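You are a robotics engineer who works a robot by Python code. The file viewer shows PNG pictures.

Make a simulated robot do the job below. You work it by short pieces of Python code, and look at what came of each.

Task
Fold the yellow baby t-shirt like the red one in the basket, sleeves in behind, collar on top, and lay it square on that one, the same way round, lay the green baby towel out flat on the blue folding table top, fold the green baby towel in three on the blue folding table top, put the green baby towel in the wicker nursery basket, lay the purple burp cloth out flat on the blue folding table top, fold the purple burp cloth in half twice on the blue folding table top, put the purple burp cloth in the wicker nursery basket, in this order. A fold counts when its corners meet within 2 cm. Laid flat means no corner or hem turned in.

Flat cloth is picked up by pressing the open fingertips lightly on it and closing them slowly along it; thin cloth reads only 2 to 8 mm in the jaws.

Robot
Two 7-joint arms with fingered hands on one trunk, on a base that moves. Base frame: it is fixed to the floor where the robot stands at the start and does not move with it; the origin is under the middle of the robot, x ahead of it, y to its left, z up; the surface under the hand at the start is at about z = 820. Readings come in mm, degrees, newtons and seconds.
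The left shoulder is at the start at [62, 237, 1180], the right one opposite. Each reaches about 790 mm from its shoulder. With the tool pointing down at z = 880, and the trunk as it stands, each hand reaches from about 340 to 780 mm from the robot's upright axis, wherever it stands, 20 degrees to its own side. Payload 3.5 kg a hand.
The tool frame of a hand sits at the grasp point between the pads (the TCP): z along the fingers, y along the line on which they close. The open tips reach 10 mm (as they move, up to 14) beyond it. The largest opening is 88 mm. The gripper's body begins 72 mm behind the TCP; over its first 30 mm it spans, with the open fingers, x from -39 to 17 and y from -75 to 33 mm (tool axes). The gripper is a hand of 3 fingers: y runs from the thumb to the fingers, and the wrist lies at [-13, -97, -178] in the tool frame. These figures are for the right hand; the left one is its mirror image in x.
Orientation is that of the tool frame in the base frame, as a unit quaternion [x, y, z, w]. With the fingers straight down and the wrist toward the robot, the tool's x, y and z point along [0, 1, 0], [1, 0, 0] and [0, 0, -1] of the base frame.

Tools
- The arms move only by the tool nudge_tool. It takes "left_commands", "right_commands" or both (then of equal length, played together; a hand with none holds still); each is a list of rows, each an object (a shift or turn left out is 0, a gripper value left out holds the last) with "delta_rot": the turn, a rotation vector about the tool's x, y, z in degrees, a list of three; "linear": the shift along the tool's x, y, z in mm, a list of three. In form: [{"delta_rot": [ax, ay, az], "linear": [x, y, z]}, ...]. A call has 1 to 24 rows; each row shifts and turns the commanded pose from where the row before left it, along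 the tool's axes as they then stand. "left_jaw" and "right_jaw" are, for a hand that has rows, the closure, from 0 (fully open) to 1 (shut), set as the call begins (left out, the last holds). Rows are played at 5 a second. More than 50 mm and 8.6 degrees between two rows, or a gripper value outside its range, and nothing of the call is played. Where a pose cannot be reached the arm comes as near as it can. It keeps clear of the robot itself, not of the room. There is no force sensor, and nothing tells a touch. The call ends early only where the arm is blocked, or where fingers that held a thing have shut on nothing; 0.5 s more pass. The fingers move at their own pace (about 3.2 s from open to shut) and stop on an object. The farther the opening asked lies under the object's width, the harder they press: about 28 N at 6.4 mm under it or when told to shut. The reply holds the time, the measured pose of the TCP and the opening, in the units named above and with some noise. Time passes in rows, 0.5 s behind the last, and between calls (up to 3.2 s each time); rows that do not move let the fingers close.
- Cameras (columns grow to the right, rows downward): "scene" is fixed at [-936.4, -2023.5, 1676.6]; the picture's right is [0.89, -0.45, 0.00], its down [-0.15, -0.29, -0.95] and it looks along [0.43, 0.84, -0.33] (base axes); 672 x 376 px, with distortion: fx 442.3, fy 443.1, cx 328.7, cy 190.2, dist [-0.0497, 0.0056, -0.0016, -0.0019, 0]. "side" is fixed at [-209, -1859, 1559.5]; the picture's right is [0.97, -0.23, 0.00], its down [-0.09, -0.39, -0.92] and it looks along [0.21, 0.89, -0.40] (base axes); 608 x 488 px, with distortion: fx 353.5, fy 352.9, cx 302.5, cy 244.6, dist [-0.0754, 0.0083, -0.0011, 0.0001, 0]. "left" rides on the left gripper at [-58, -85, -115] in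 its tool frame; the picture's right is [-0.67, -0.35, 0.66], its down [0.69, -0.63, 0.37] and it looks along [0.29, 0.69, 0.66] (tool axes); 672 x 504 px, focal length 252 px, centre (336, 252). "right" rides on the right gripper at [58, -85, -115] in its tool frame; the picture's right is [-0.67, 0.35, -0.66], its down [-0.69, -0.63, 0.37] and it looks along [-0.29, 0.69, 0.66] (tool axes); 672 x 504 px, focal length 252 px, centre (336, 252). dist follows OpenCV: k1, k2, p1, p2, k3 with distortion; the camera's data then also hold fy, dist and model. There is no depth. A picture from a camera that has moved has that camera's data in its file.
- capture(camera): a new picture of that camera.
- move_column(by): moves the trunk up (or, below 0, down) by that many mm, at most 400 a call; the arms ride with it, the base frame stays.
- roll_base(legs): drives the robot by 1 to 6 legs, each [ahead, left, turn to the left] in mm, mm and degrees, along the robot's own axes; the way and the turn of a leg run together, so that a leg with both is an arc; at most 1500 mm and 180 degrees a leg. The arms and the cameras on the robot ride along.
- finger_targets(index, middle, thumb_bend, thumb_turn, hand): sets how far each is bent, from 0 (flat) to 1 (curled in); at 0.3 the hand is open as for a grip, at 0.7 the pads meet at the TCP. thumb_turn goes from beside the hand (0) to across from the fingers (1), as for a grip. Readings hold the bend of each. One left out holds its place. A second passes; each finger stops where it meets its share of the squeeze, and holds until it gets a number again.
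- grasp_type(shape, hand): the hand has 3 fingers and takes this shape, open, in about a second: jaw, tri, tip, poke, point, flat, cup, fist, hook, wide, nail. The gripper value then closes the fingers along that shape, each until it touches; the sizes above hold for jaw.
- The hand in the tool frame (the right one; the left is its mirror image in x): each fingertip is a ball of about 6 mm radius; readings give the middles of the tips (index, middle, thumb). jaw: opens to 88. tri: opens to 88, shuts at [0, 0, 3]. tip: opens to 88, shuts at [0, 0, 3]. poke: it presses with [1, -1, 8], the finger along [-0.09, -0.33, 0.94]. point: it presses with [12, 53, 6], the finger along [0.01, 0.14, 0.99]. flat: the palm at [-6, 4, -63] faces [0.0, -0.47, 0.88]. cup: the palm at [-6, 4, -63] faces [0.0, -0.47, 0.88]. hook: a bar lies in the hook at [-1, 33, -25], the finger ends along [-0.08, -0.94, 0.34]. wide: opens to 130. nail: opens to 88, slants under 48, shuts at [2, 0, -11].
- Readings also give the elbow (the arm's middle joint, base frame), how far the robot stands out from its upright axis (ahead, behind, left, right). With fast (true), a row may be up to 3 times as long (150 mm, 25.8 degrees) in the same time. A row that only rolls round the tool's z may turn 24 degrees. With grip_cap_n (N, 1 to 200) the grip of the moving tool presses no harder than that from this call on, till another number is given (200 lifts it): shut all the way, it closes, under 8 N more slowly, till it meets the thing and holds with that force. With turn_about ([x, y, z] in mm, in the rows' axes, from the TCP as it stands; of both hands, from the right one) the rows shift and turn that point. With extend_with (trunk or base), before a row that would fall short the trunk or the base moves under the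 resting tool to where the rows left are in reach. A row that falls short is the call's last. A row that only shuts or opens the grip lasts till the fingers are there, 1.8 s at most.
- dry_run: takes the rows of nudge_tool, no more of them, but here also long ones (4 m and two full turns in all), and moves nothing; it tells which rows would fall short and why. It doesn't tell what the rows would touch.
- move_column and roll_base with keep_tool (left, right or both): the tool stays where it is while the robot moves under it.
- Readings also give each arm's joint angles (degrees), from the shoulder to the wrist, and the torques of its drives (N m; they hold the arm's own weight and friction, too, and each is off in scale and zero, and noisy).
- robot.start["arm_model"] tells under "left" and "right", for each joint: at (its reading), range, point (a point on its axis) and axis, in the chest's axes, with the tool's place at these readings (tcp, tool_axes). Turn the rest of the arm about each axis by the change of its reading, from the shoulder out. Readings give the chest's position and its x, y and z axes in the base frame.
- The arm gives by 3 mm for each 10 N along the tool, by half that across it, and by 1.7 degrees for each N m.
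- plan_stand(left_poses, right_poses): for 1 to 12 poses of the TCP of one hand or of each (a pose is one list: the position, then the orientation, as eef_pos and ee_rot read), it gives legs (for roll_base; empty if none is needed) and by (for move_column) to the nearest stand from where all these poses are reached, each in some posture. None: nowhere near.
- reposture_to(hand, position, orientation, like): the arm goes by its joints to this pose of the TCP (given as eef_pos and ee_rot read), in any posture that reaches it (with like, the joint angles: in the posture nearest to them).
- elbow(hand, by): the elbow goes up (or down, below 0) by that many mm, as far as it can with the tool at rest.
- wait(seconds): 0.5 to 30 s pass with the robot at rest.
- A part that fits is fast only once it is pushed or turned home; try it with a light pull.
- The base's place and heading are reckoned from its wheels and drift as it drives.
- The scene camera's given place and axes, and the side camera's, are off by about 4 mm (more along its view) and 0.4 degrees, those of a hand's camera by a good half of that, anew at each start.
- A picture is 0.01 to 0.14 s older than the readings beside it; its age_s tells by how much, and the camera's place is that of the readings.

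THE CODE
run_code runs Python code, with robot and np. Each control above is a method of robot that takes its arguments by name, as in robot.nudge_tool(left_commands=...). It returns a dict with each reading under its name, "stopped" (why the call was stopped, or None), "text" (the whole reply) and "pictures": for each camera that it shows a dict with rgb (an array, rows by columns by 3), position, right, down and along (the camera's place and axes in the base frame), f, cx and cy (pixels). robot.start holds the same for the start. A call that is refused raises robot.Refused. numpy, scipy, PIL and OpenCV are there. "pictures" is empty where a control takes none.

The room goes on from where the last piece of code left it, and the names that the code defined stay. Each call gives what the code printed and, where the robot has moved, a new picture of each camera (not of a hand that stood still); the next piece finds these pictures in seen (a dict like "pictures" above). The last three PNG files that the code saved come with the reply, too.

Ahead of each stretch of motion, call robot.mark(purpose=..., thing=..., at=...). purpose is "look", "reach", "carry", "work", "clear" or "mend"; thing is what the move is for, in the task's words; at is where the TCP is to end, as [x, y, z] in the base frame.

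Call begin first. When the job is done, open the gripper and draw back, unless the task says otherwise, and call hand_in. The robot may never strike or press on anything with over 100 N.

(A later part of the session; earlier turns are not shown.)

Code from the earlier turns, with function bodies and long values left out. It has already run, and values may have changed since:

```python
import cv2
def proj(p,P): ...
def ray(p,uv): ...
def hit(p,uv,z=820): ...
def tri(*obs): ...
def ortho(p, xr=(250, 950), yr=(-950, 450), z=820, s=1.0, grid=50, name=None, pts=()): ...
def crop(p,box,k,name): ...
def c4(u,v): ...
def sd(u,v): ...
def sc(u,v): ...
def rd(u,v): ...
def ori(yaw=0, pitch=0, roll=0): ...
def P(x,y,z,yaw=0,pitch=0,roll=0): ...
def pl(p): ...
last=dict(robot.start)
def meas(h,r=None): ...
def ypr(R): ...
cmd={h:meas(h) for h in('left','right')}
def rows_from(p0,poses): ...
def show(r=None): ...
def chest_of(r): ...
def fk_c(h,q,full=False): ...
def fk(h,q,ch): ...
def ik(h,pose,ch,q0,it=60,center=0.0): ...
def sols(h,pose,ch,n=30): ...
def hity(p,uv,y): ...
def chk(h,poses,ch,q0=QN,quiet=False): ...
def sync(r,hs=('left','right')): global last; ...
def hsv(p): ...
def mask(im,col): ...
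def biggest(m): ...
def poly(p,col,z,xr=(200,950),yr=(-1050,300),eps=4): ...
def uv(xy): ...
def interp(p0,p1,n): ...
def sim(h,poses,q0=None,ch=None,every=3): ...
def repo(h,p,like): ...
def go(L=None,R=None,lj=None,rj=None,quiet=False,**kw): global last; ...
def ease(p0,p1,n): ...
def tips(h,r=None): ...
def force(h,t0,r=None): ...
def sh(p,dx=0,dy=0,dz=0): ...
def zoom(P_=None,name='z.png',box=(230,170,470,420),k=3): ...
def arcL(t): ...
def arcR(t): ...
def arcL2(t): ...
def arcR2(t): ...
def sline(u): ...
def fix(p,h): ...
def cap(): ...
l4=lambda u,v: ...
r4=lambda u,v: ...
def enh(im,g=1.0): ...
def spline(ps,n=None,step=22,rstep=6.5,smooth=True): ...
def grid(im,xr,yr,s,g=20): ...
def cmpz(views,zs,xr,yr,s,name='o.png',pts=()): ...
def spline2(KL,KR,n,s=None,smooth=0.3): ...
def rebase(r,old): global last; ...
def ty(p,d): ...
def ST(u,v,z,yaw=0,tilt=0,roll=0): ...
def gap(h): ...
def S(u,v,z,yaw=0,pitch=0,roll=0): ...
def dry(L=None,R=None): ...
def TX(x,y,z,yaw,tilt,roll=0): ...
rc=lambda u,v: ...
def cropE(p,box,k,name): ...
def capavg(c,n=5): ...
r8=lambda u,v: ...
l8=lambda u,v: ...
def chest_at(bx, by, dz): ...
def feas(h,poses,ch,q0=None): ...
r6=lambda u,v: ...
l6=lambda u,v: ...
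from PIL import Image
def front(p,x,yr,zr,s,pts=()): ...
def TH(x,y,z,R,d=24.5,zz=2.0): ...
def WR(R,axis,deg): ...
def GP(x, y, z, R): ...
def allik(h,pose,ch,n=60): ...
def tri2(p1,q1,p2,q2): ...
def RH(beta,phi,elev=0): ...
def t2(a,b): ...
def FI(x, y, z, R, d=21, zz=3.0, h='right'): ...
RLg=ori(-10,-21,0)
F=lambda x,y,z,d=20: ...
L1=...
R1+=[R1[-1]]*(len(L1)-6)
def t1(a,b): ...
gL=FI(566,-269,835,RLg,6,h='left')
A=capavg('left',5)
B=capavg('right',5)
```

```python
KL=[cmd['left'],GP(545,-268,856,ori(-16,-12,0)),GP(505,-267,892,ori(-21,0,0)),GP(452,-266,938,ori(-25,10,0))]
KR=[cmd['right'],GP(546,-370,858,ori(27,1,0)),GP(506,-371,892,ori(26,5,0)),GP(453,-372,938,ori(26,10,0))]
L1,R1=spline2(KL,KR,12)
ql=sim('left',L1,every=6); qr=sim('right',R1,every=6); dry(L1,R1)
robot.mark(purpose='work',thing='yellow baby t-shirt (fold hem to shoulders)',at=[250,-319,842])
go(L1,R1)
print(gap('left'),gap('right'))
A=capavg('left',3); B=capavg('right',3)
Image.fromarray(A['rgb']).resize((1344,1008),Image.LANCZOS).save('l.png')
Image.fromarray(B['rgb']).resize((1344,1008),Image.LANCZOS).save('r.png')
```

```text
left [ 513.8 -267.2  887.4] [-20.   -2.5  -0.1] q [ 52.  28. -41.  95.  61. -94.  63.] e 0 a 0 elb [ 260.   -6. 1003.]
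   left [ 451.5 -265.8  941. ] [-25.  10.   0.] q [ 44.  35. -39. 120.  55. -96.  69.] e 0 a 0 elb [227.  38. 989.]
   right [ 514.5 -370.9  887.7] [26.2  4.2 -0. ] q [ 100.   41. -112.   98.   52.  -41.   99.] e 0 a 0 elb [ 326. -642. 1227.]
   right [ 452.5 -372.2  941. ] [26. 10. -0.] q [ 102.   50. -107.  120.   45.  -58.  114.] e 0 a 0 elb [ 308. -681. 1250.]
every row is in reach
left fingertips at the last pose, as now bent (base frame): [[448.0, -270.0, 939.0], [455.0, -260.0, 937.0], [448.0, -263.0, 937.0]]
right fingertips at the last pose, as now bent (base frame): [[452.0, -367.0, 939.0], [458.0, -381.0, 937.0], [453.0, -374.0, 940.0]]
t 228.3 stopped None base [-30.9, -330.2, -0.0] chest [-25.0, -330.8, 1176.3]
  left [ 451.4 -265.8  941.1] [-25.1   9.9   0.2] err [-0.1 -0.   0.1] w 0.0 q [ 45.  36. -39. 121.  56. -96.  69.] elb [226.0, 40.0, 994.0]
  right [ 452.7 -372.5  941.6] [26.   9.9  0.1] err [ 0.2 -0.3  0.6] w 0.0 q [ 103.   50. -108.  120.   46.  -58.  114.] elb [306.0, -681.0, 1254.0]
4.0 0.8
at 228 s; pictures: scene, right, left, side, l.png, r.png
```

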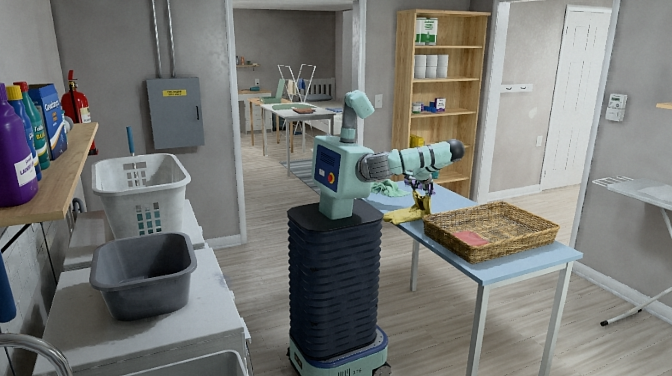

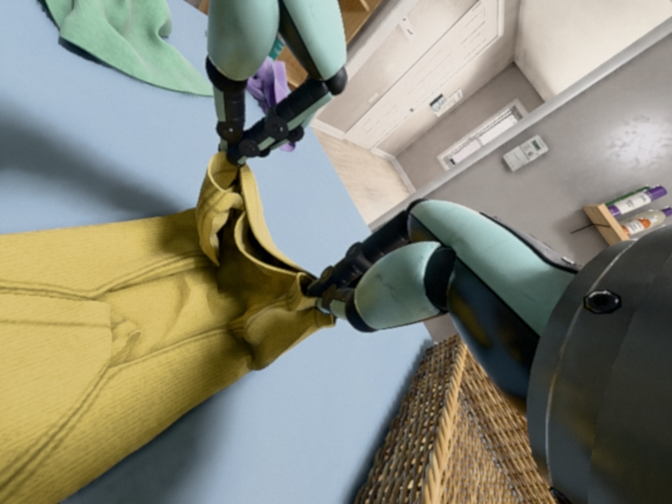

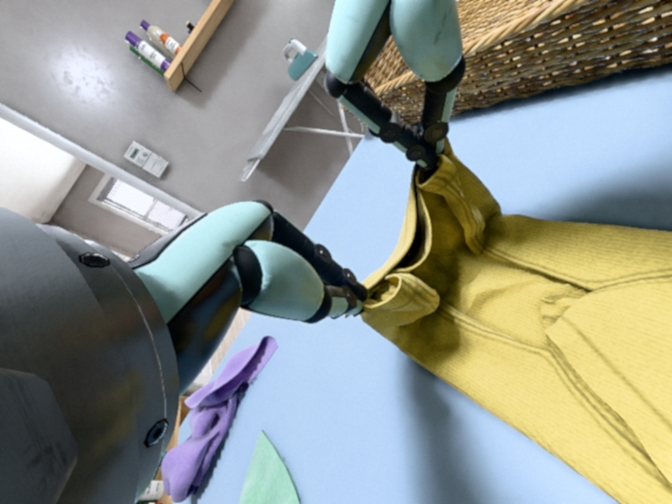

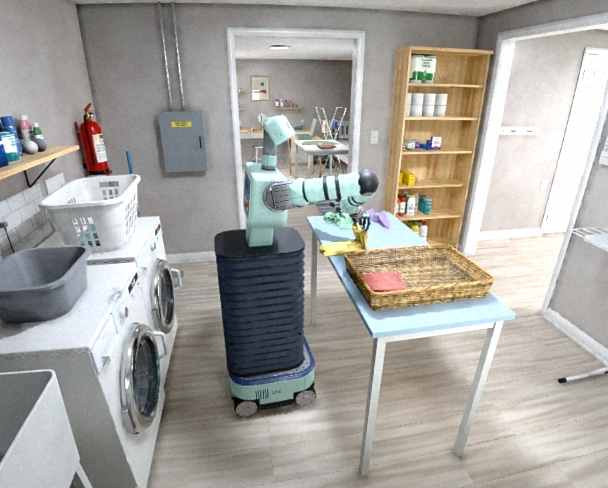

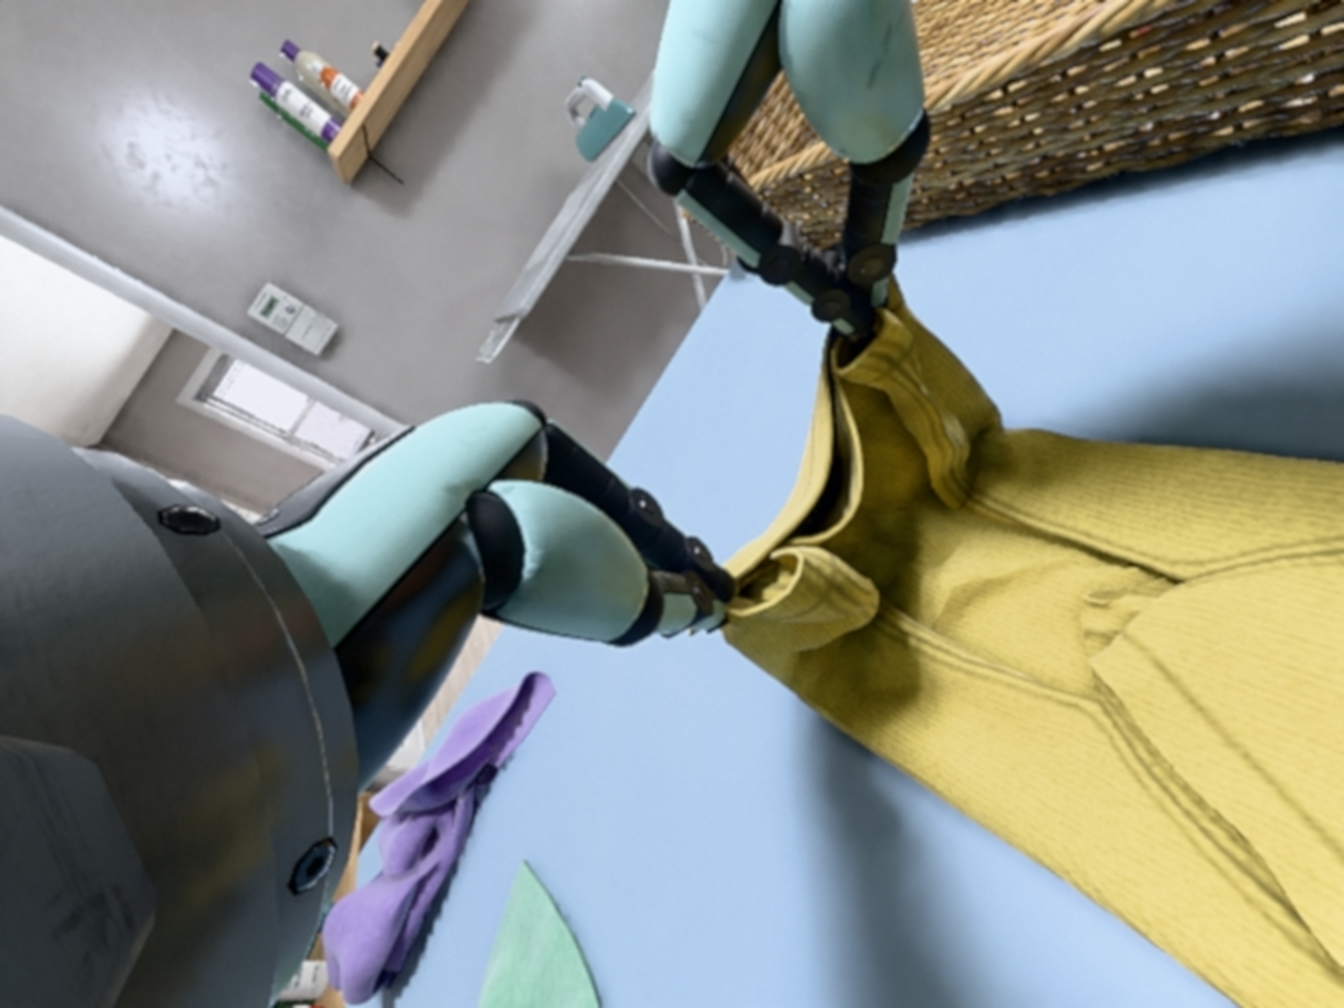

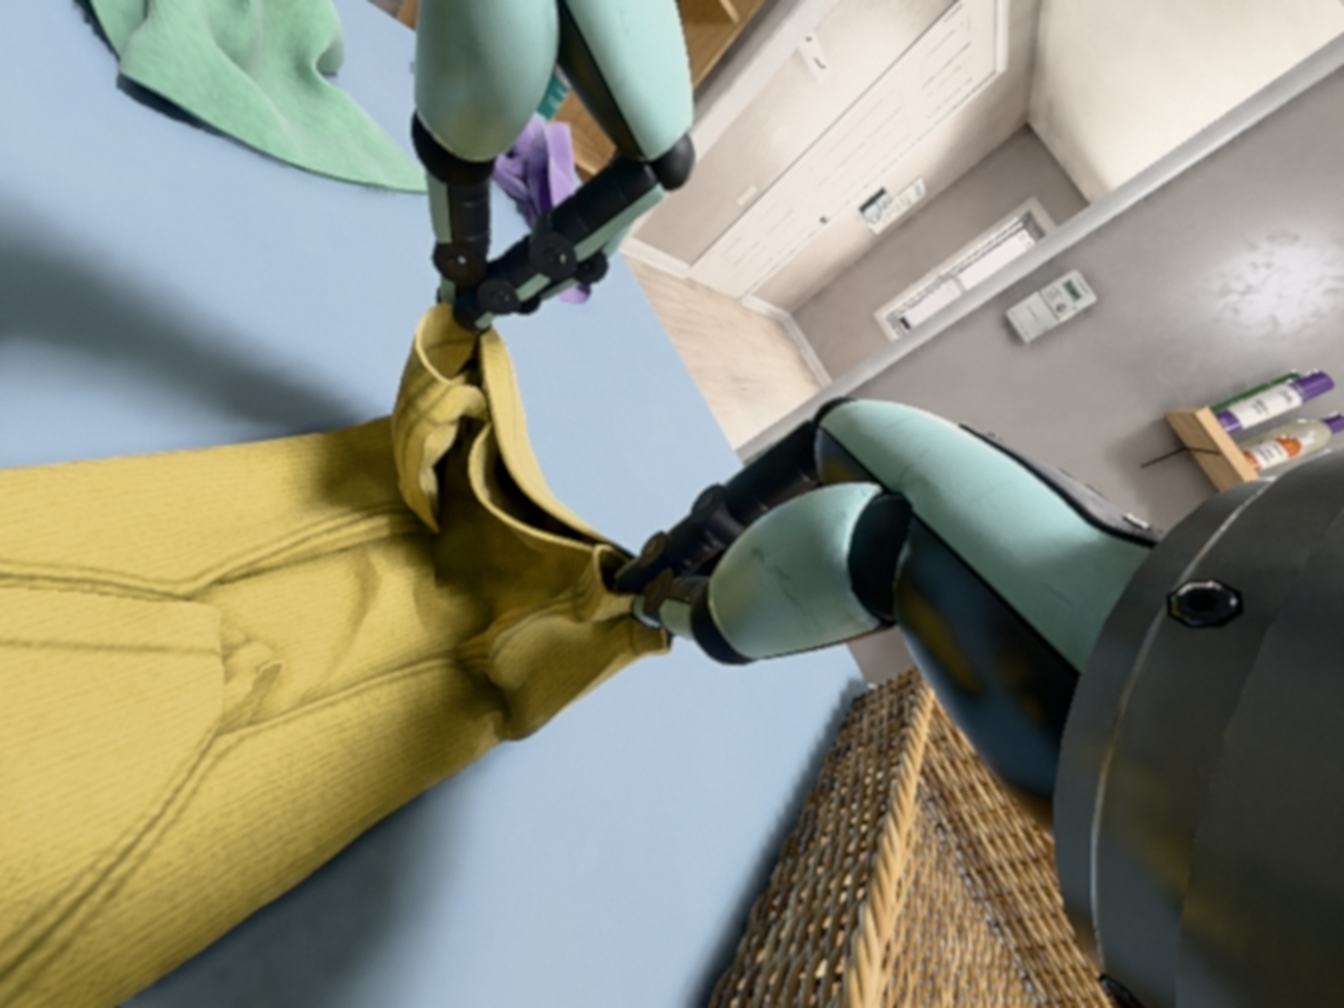

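```python
r=robot.roll_base(legs=[[-99,0,0]]); rebase(r,last); show()
print(gap('left'),gap('right'))
A=capavg('left',4); B=capavg('right',4)
Image.fromarray(np.hstack([grid(enh(ortho(p,(200,470),(-430,-210),828,3,0)),(200,470),(-430,-210),3) for p in (A,B)])).save('o.png')
```

```text
t 230.0 stopped None base [-132.7, -332.9, 0.3] chest [-126.2, -331.2, 1176.4]
  left [ 350.4 -267.4  942.4] [-25.2  10.1   0.1] err [-0.1 -0.   0.1] w 0.0 q [ 44.  36. -39. 121.  56. -96.  70.] elb [128.0, 39.0, 993.0]
  right [ 351.7 -373.8  943.4] [25.8 10.2  0. ] err [ 0.2 -0.3  0.6] w 0.0 q [ 103.   50. -108.  120.   46.  -58.  115.] elb [207.0, -682.0, 1254.1]
4.0 0.8
at 230 s; pictures: scene, right, left, side, o.png
```

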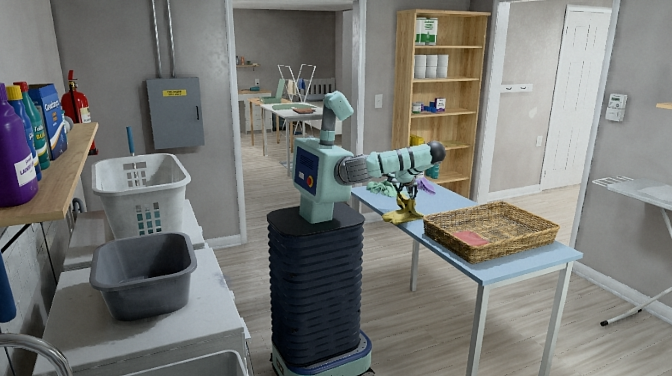

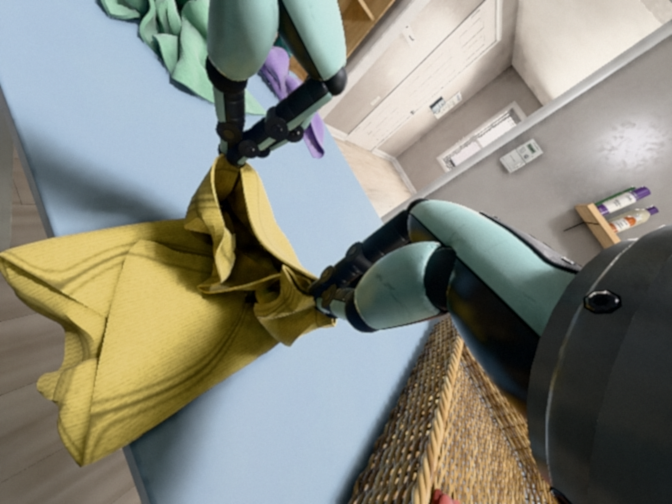

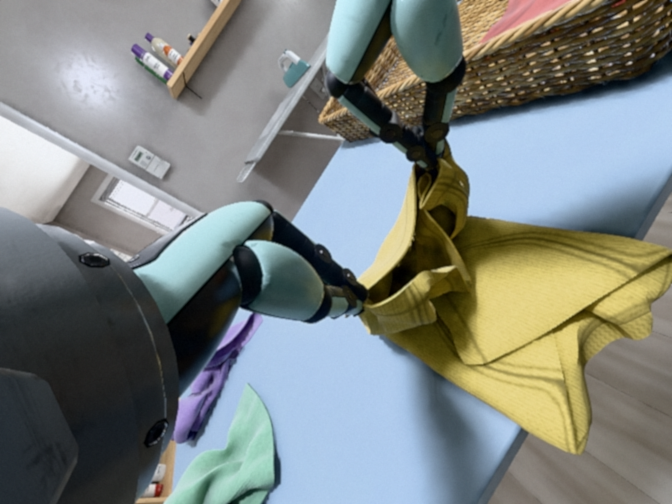

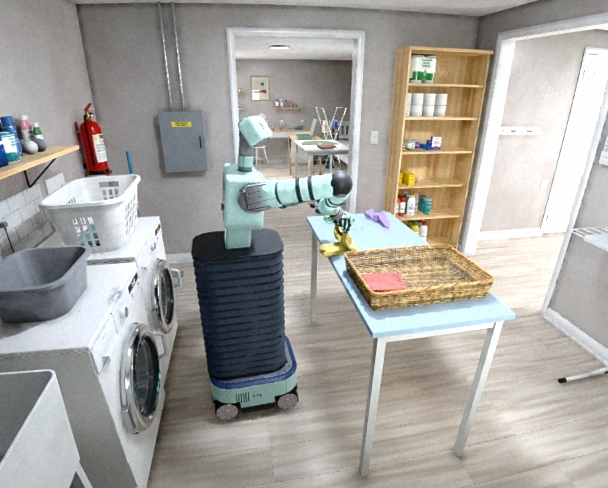

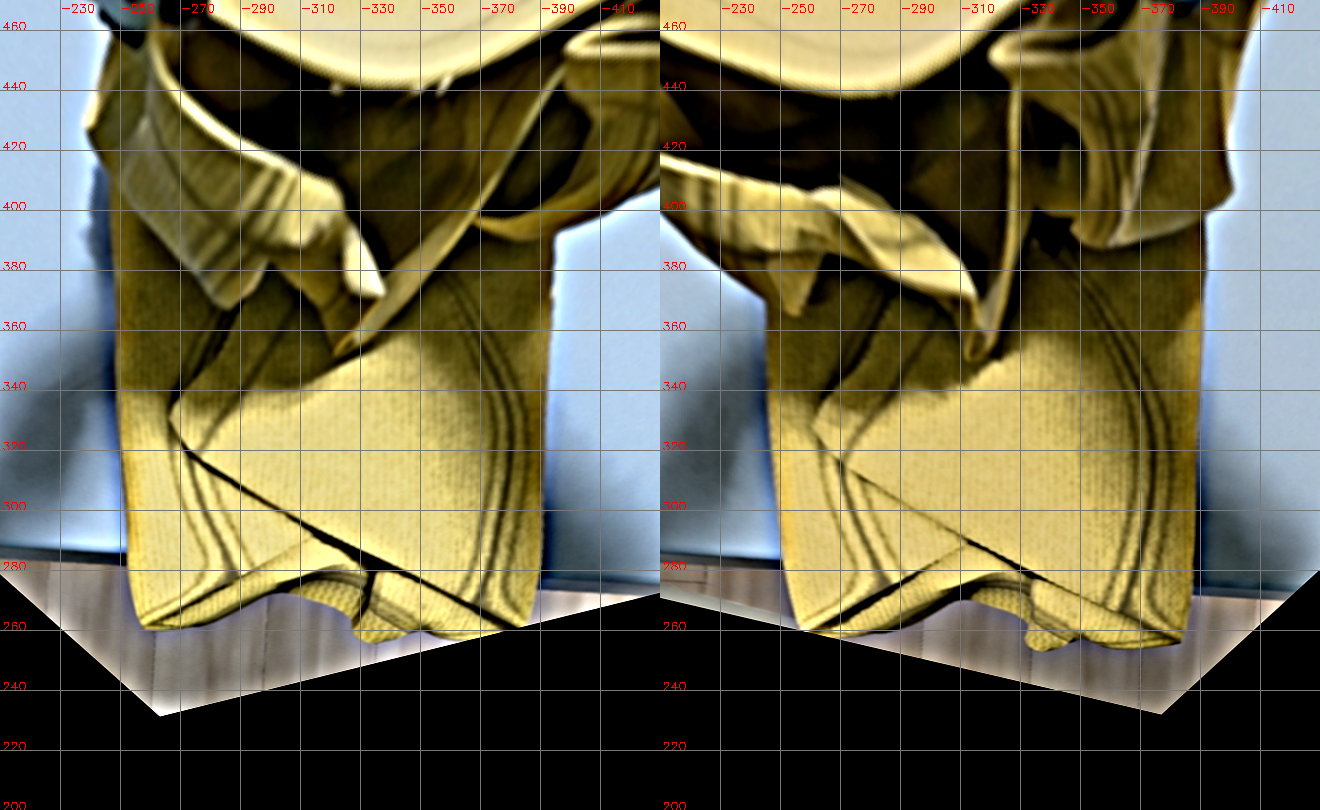

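```python
KL=[cmd['left'],GP(320,-262,900,ori(-26,16,0)),GP(291,-260,862,ori(-26,23,0)),GP(275,-261,844,ori(-26,30,0))]
KR=[cmd['right'],GP(319,-380,900,ori(24,16,0)),GP(288,-382,862,ori(23,23,0)),GP(271,-381,844,ori(22,30,0))]
L1,R1=spline2(KL,KR,11)
ql=sim('left',L1,every=6); qr=sim('right',R1,every=6); dry(L1,R1)
go(L1,R1)
print(gap('left'),gap('right'))
A=capavg('left',4); B=capavg('right',4)
Image.fromarray(A['rgb']).resize((1344,1008),Image.LANCZOS).save('l.png')
Image.fromarray(B['rgb']).resize((1344,1008),Image.LANCZOS).save('r.png')
```

```text
left [ 308.8 -260.6  889.1] [-26.   18.5  -0. ] q [ 29.  38. -44. 127.  31. -79.  66.] e 0 a 0 elb [ 58.  65. 953.]
   left [ 273.7 -260.3  846.6] [-26.  30.  -0.] q [ 15.  38. -49. 127.  -1. -57.  67.] e 0 a 0 elb [-20.  74. 927.]
   right [ 307.1 -381.4  889.1] [23.6 18.5 -0. ] q [  87.   48. -107.  127.   26.  -78.  132.] e 0 a 0 elb [ 204. -697. 1176.]
   right [ 269.6 -381.6  846.6] [22. 30.  0.] q [  71.   43. -109.  127.    7.  -96.  142.] e 0 a 0 elb [ 186. -699. 1091.]
every row is in reach
left fingertips at the last pose, as now bent (base frame): [[272.0, -264.0, 842.0], [281.0, -255.0, 842.0], [274.0, -257.0, 840.0]]
right fingertips at the last pose, as now bent (base frame): [[272.0, -376.0, 844.0], [278.0, -391.0, 843.0], [272.0, -383.0, 845.0]]
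t 233.3 stopped None base [-132.4, -332.9, 0.3] chest [-124.3, -331.4, 1176.1]
  left [ 275.2 -259.9  845.9] [-26.1  29.8   0.3] err [ 1.5  0.4 -0.7] w 0.0 q [ 14.  38. -48. 128.  -1. -57.  66.] elb [-21.0, 73.0, 926.0]
  right [ 271.6 -382.5  846.3] [22.2 29.7  0. ] err [ 2.  -0.9 -0.3] w 0.0 q [  71.   44. -109.  128.    7.  -96.  142.] elb [189.0, -701.0, 1090.0]
2.0 0.8
at 233 s; pictures: scene, right, left, side, l.png, r.png
```

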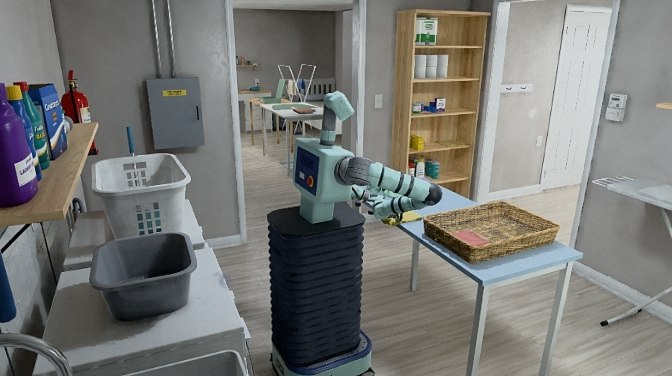

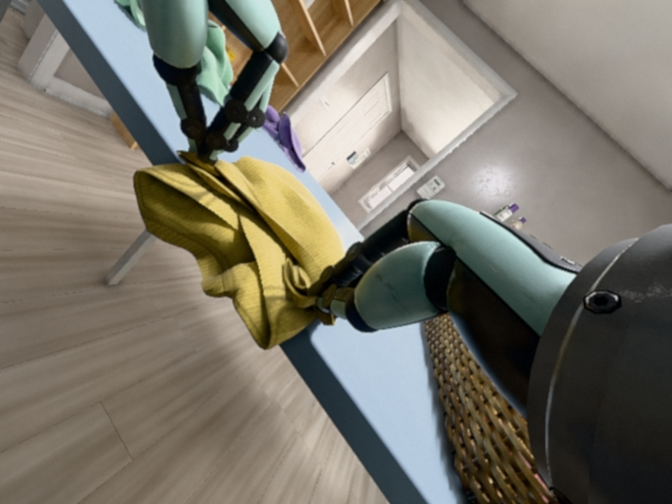

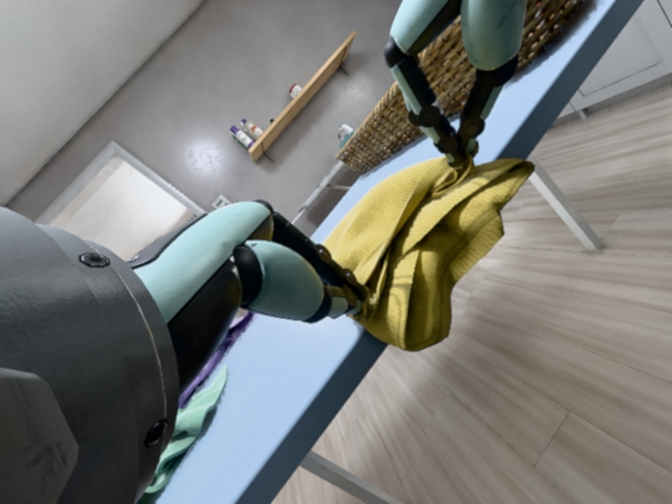

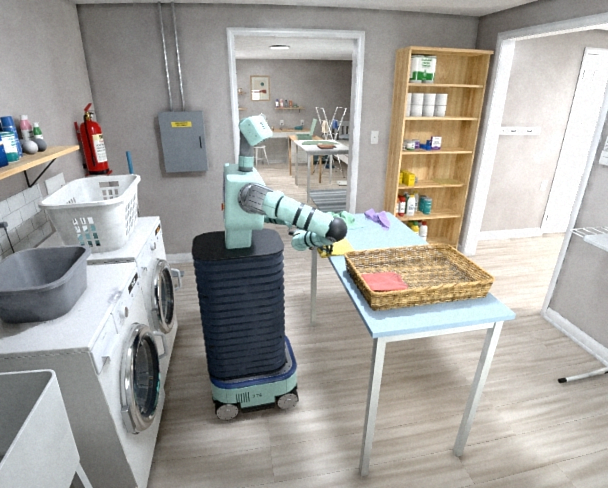

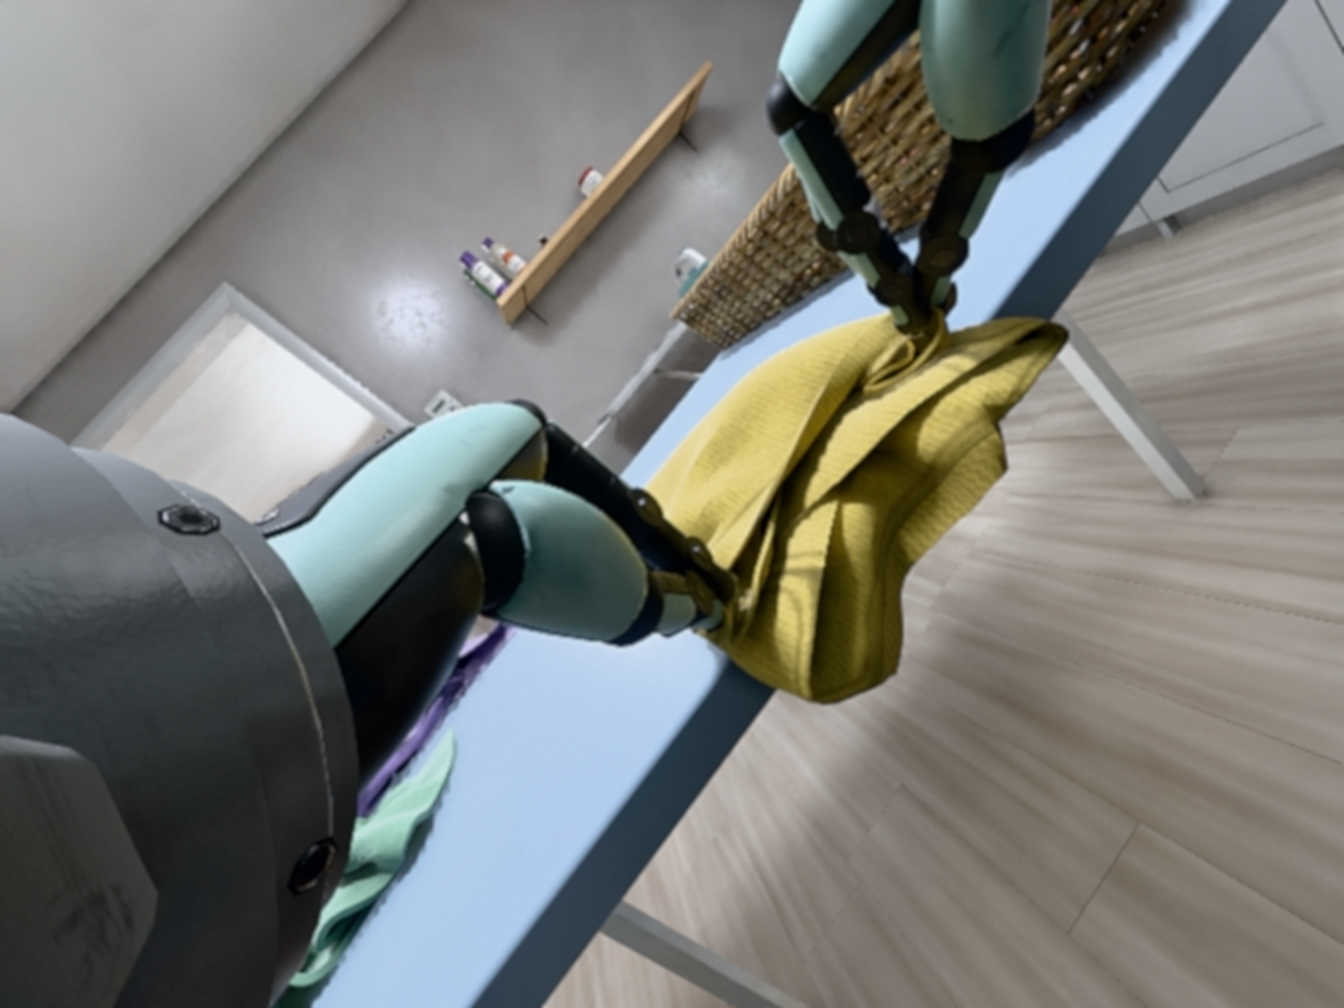

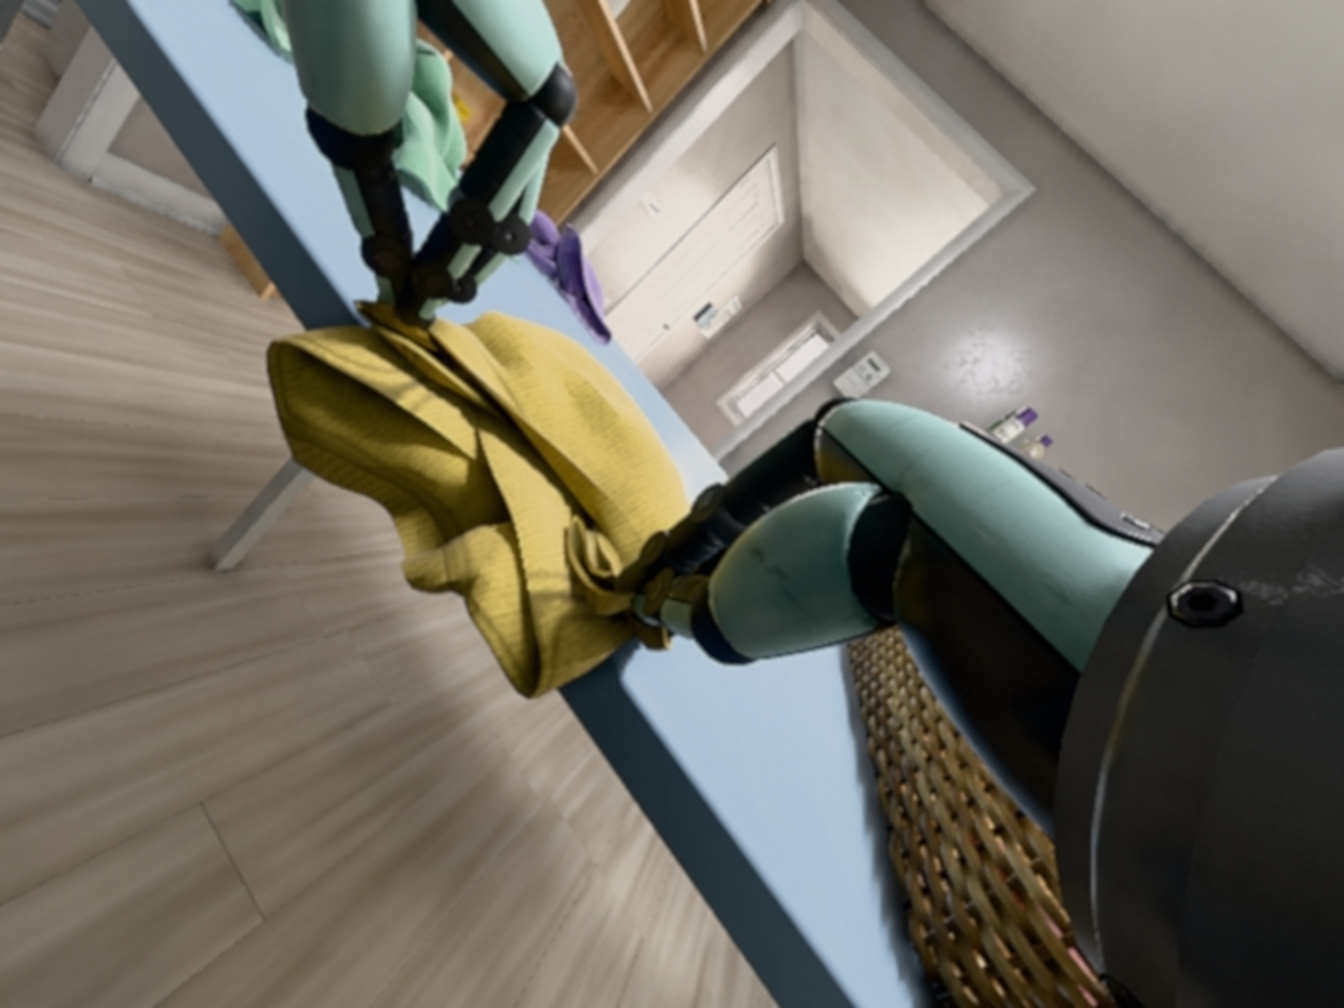

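```python
print('L shoulder',t2((815,700),(272,345)))
print('R shoulder',t2((1065,332),(532,696)))
print('cross of flaps',t2((838,500),(477,430)))
print('collar R',t2((1005,465),(408,582)))
Image.fromarray(np.vstack([np.hstack([grid(enh(ortho(p,(210,430),(-420,-220),z,3.2,0)),(210,430),(-420,-220),3.2) for p in (A,B)]) for z in (838,)])).save('o.png')
cropE(A,(310,140,550,365),5,'a.png'); cropE(B,(125,135,365,360),5,'b.png')
```

```text
L shoulder (array([ 247.2, -255.4,  813.6]), array([0.6, 0.6]))
R shoulder (array([ 241.4, -381.2,  817.5]), array([1.2, 1.2]))
cross of flaps (array([ 266.8, -307.3,  834.9]), array([2.6, 2.6]))
collar R (array([ 240.1, -337.6,  809.9]), array([1.7, 1.7]))
at 233 s; pictures: o.png, a.png, b.png
```

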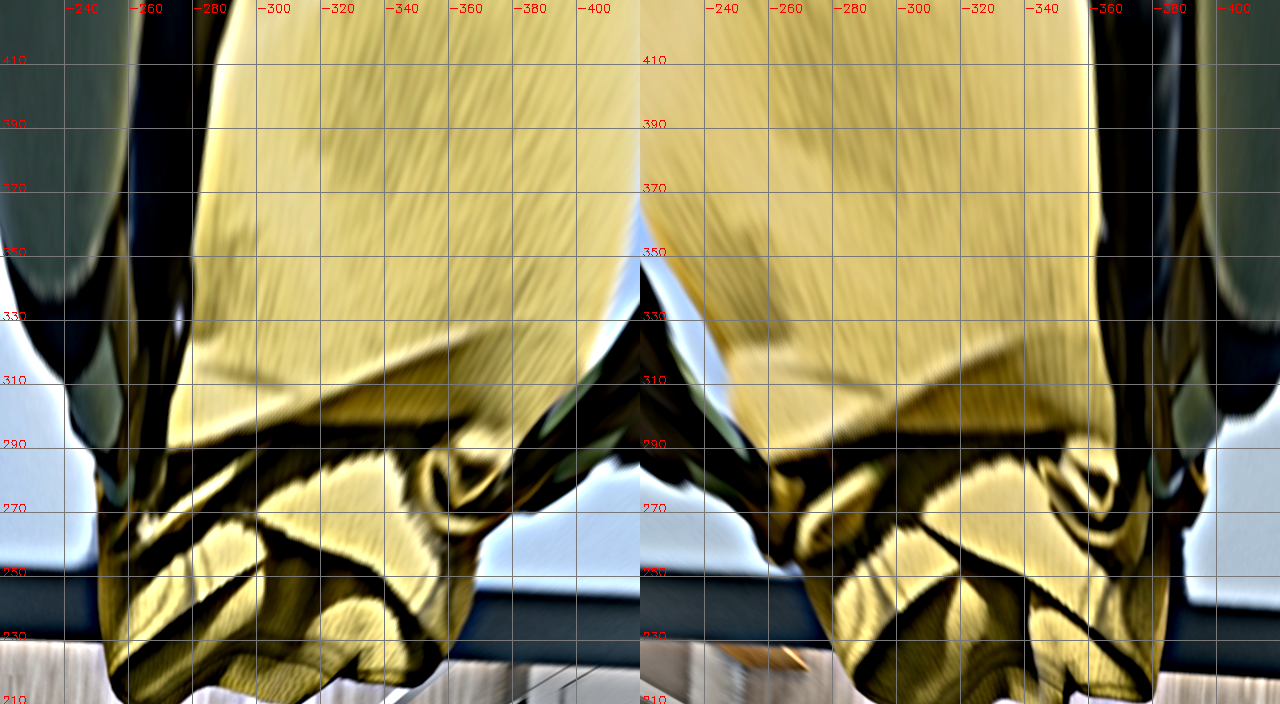

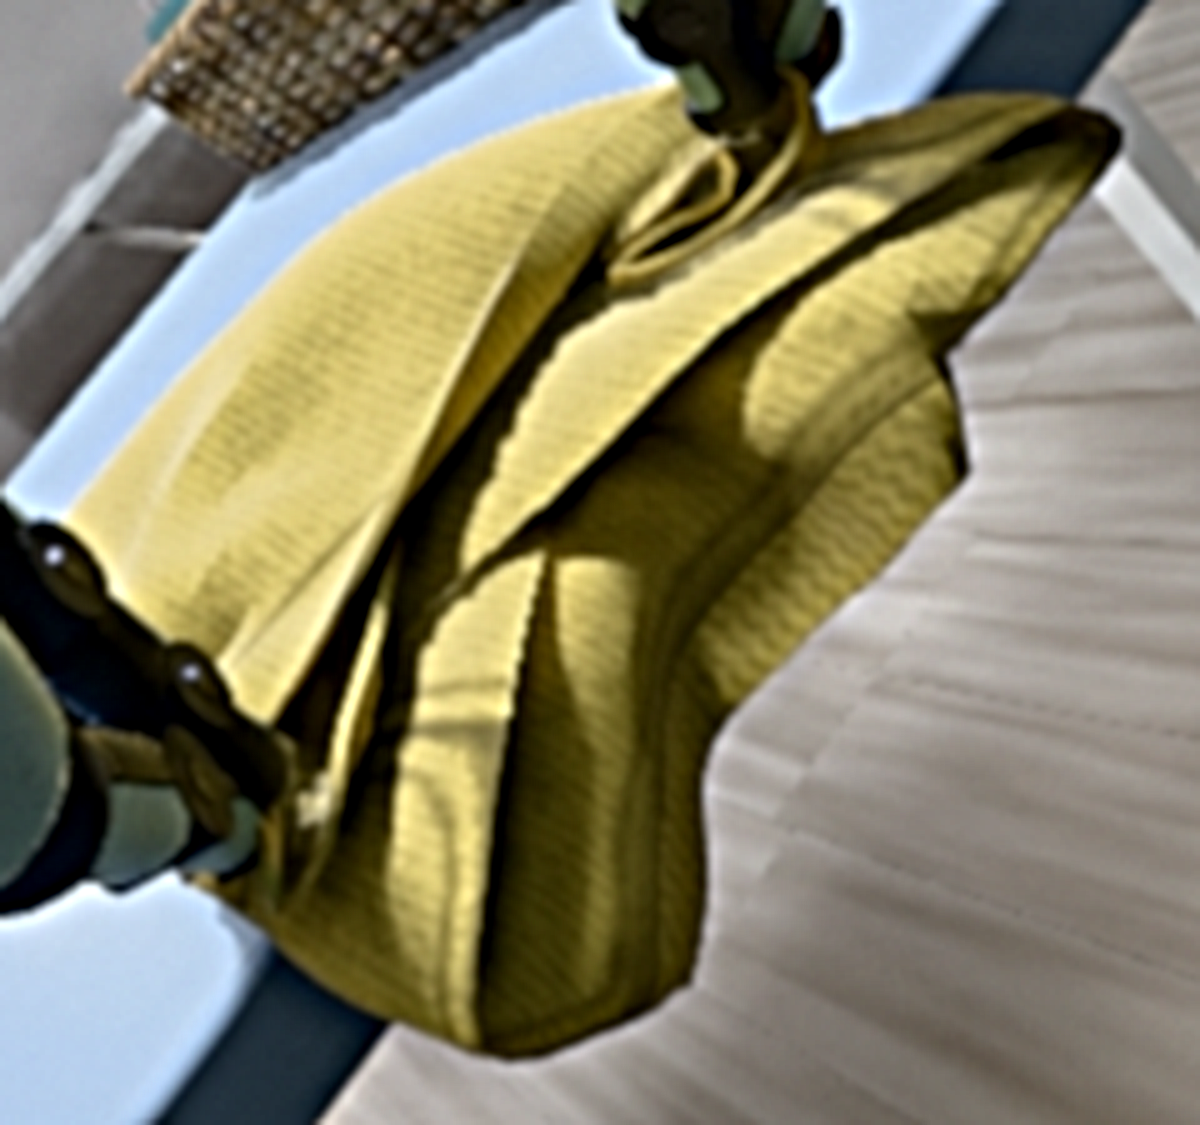

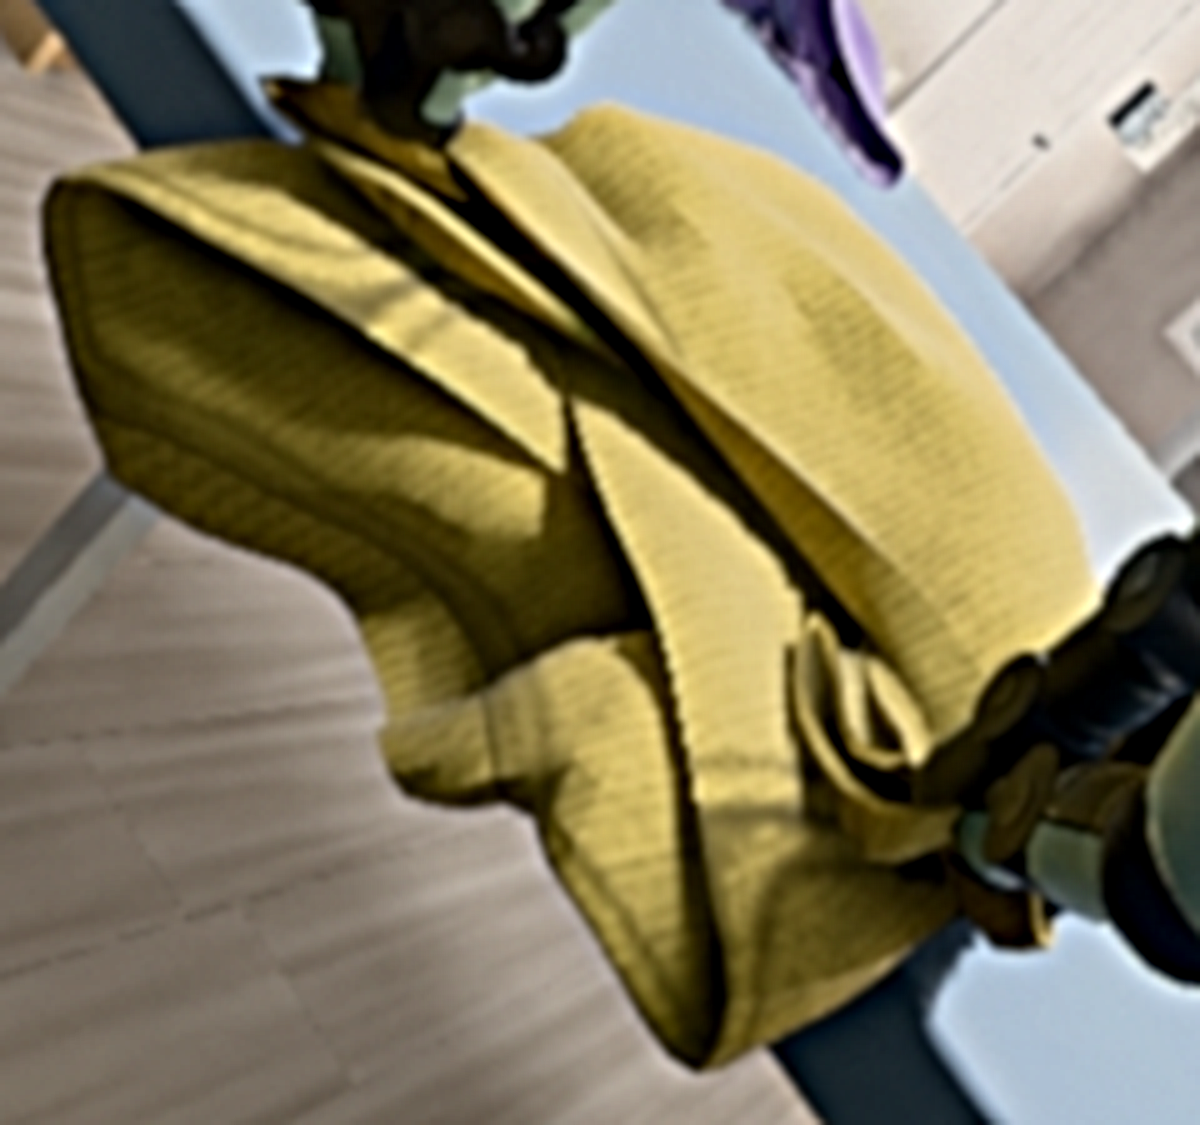

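```python
Sd=capavg('side',8); Sc=capavg('scene',8)
def ann(p,box,k,pts):
    im=Image.fromarray(p['rgb']).crop(box).resize(((box[2]-box[0])*k,(box[3]-box[1])*k),Image.BICUBIC); im=np.array(im)
    for q in pts:
        u,v=proj(p,np.array(q,float)); c=(int((u+0.5-box[0])*k),int((v+0.5-box[1])*k)); cv2.circle(im,c,3,(255,0,255),-1); cv2.putText(im,str(int(q[0])),(c[0]-12,c[1]+18),0,0.45,(255,0,0),1)
    return im
pts=[(x,-390,822) for x in (240,280,360,400,440)]
Image.fromarray(np.vstack([ann(Sd,(305,225,375,270),14,pts),ann(Sc,(370,195,440,240),14,pts)])).save('o.png')
```

```text
at 234 s; pictures: o.png
```

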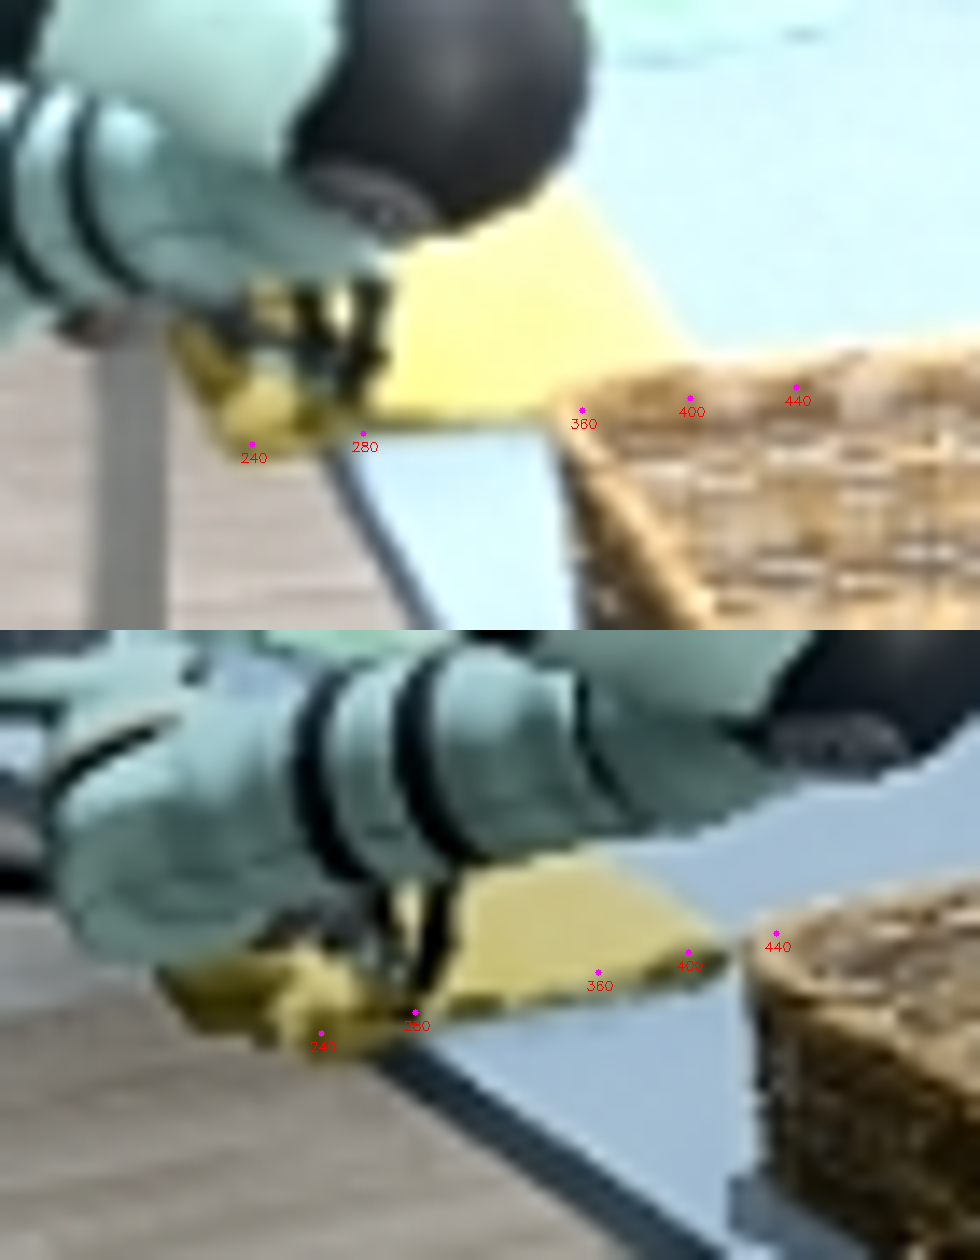

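```python
def both(keys,yl=-259,yr=-379):
    return [cmd['left']]+[GP(x+2,yl,z,ori(-26,p,0)) for x,z,p in keys],[cmd['right']]+[GP(x-2,yr,z,ori(22,p,0)) for x,z,p in keys]
KL,KR=both([(308,893,26),(356,938,21),(396,962,17)])
La,Ra=spline2(KL,KR,10,smooth=0.6)
KL=[La[-1]]+both([(352,934,21),(302,888,28),(260,844,38)])[0][1:]; KR=[Ra[-1]]+both([(352,934,21),(302,888,28),(260,844,38)])[1][1:]
Lb,Rb=spline2(KL,KR,13,smooth=0.6)
sim('left',La+Lb,every=5); sim('right',La and Ra+Rb,every=5); dry(La+Lb,Ra+Rb)
```

```text
left [ 326.8 -258.4  914.8] [-26.  24.   0.] q [ 30.  39. -42. 128.  29. -75.  65.] e 0 a 0 elb [ 61.  68. 957.]
   left [ 397.2 -258.6  964.9] [-26.  17.  -0.] q [ 47.  38. -38. 115.  51. -82.  62.] e 0 a 0 elb [ 136.   49. 1008.]
   left [ 344.  -258.5  929.6] [-26.   22.2   0. ] q [ 34.  39. -40. 126.  35. -78.  64.] e 0 a 0 elb [ 83.  64. 969.]
   left [ 281.8 -258.3  869.5] [-26.   32.9   0. ] q [ 14.  38. -46. 129.  -1. -57.  65.] e 0 a 0 elb [-18.  76. 927.]
   left [ 260.3 -258.2  846.4] [-26.  38.   0.] q [  6.  36. -47. 126. -19. -45.  68.] e 0 a 0 elb [-64.  71. 917.]
   right [ 322.7 -379.4  914.8] [22. 24. -0.] q [  86.   49. -104.  128.   24.  -82.  133.] e 0 a 0 elb [ 204. -702. 1176.]
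   right [ 393.2 -379.3  964.9] [22. 17. -0.] q [ 101.   51. -105.  116.   40.  -59.  117.] e 0 a 0 elb [ 205. -689. 1247.]
   right [ 339.9 -379.4  929.6] [22.  22.2  0. ] q [  91.   50. -104.  126.   28.  -76.  130.] e 0 a 0 elb [ 205. -700. 1199.]
   right [ 277.8 -379.6  869.5] [22.  32.9 -0. ] q [  72.   44. -108.  129.    7.  -98.  142.] e 0 a 0 elb [ 190. -702. 1100.]
   right [ 256.3 -379.7  846.4] [22. 38. -0.] q [  65.   42. -111.  126.   -3. -104.  146.] e 0 a 0 elb [ 175. -700. 1061.]
every row is in reach
left fingertips at the last pose, as now bent (base frame): [[259.0, -262.0, 842.0], [268.0, -253.0, 843.0], [262.0, -255.0, 840.0]]
right fingertips at the last pose, as now bent (base frame): [[259.0, -374.0, 844.0], [265.0, -389.0, 843.0], [259.0, -381.0, 845.0]]
at 234 s; pictures: scene, side
```

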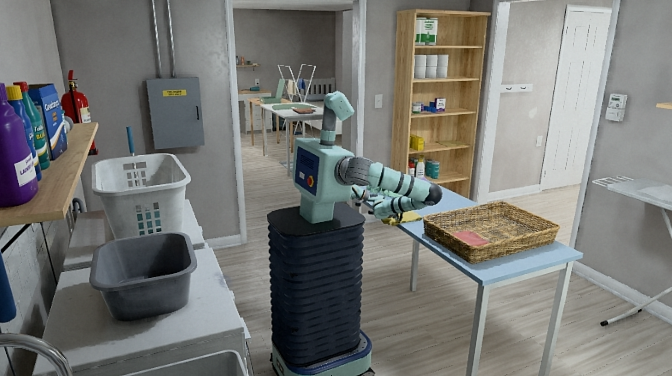

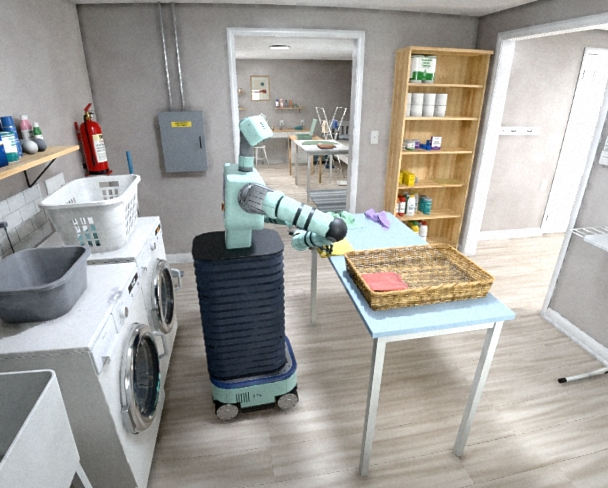

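```python
robot.mark(purpose='mend',thing='yellow baby t-shirt (fold hem to shoulders)',at=[258,-319,846])
go(La,Ra)
print(gap('left'),gap('right'))
A=capavg('left',4); B=capavg('right',4); Sc=capavg('scene',6); Sd=capavg('side',6)
Image.fromarray(np.hstack([grid(enh(ortho(p,(200,470),(-430,-210),826,3,0)),(200,470),(-430,-210),3) for p in (A,B)])).save('o.png')
Image.fromarray(np.vstack([ann(Sd,(305,215,375,270),12,pts),ann(Sc,(370,185,440,240),12,pts)])).save('s.png')
```

```text
t 236.4 stopped None base [-132.4, -332.9, 0.3] chest [-122.4, -331.1, 1175.9]
  left [ 399.6 -258.6  963.8] [-26.1  16.6  -0.1] err [ 2.4  0.  -1.1] w 0.0 q [ 47.  39. -38. 115.  52. -83.  62.] elb [137.0, 49.0, 1011.0]
  right [ 395.9 -379.6  964. ] [22.1 17.   0.3] err [ 2.7 -0.3 -0.9] w 0.0 q [ 101.   51. -105.  116.   40.  -59.  117.] elb [205.0, -691.0, 1249.0]
2.0 0.8
at 237 s; pictures: scene, right, left, side, o.png, s.png
```

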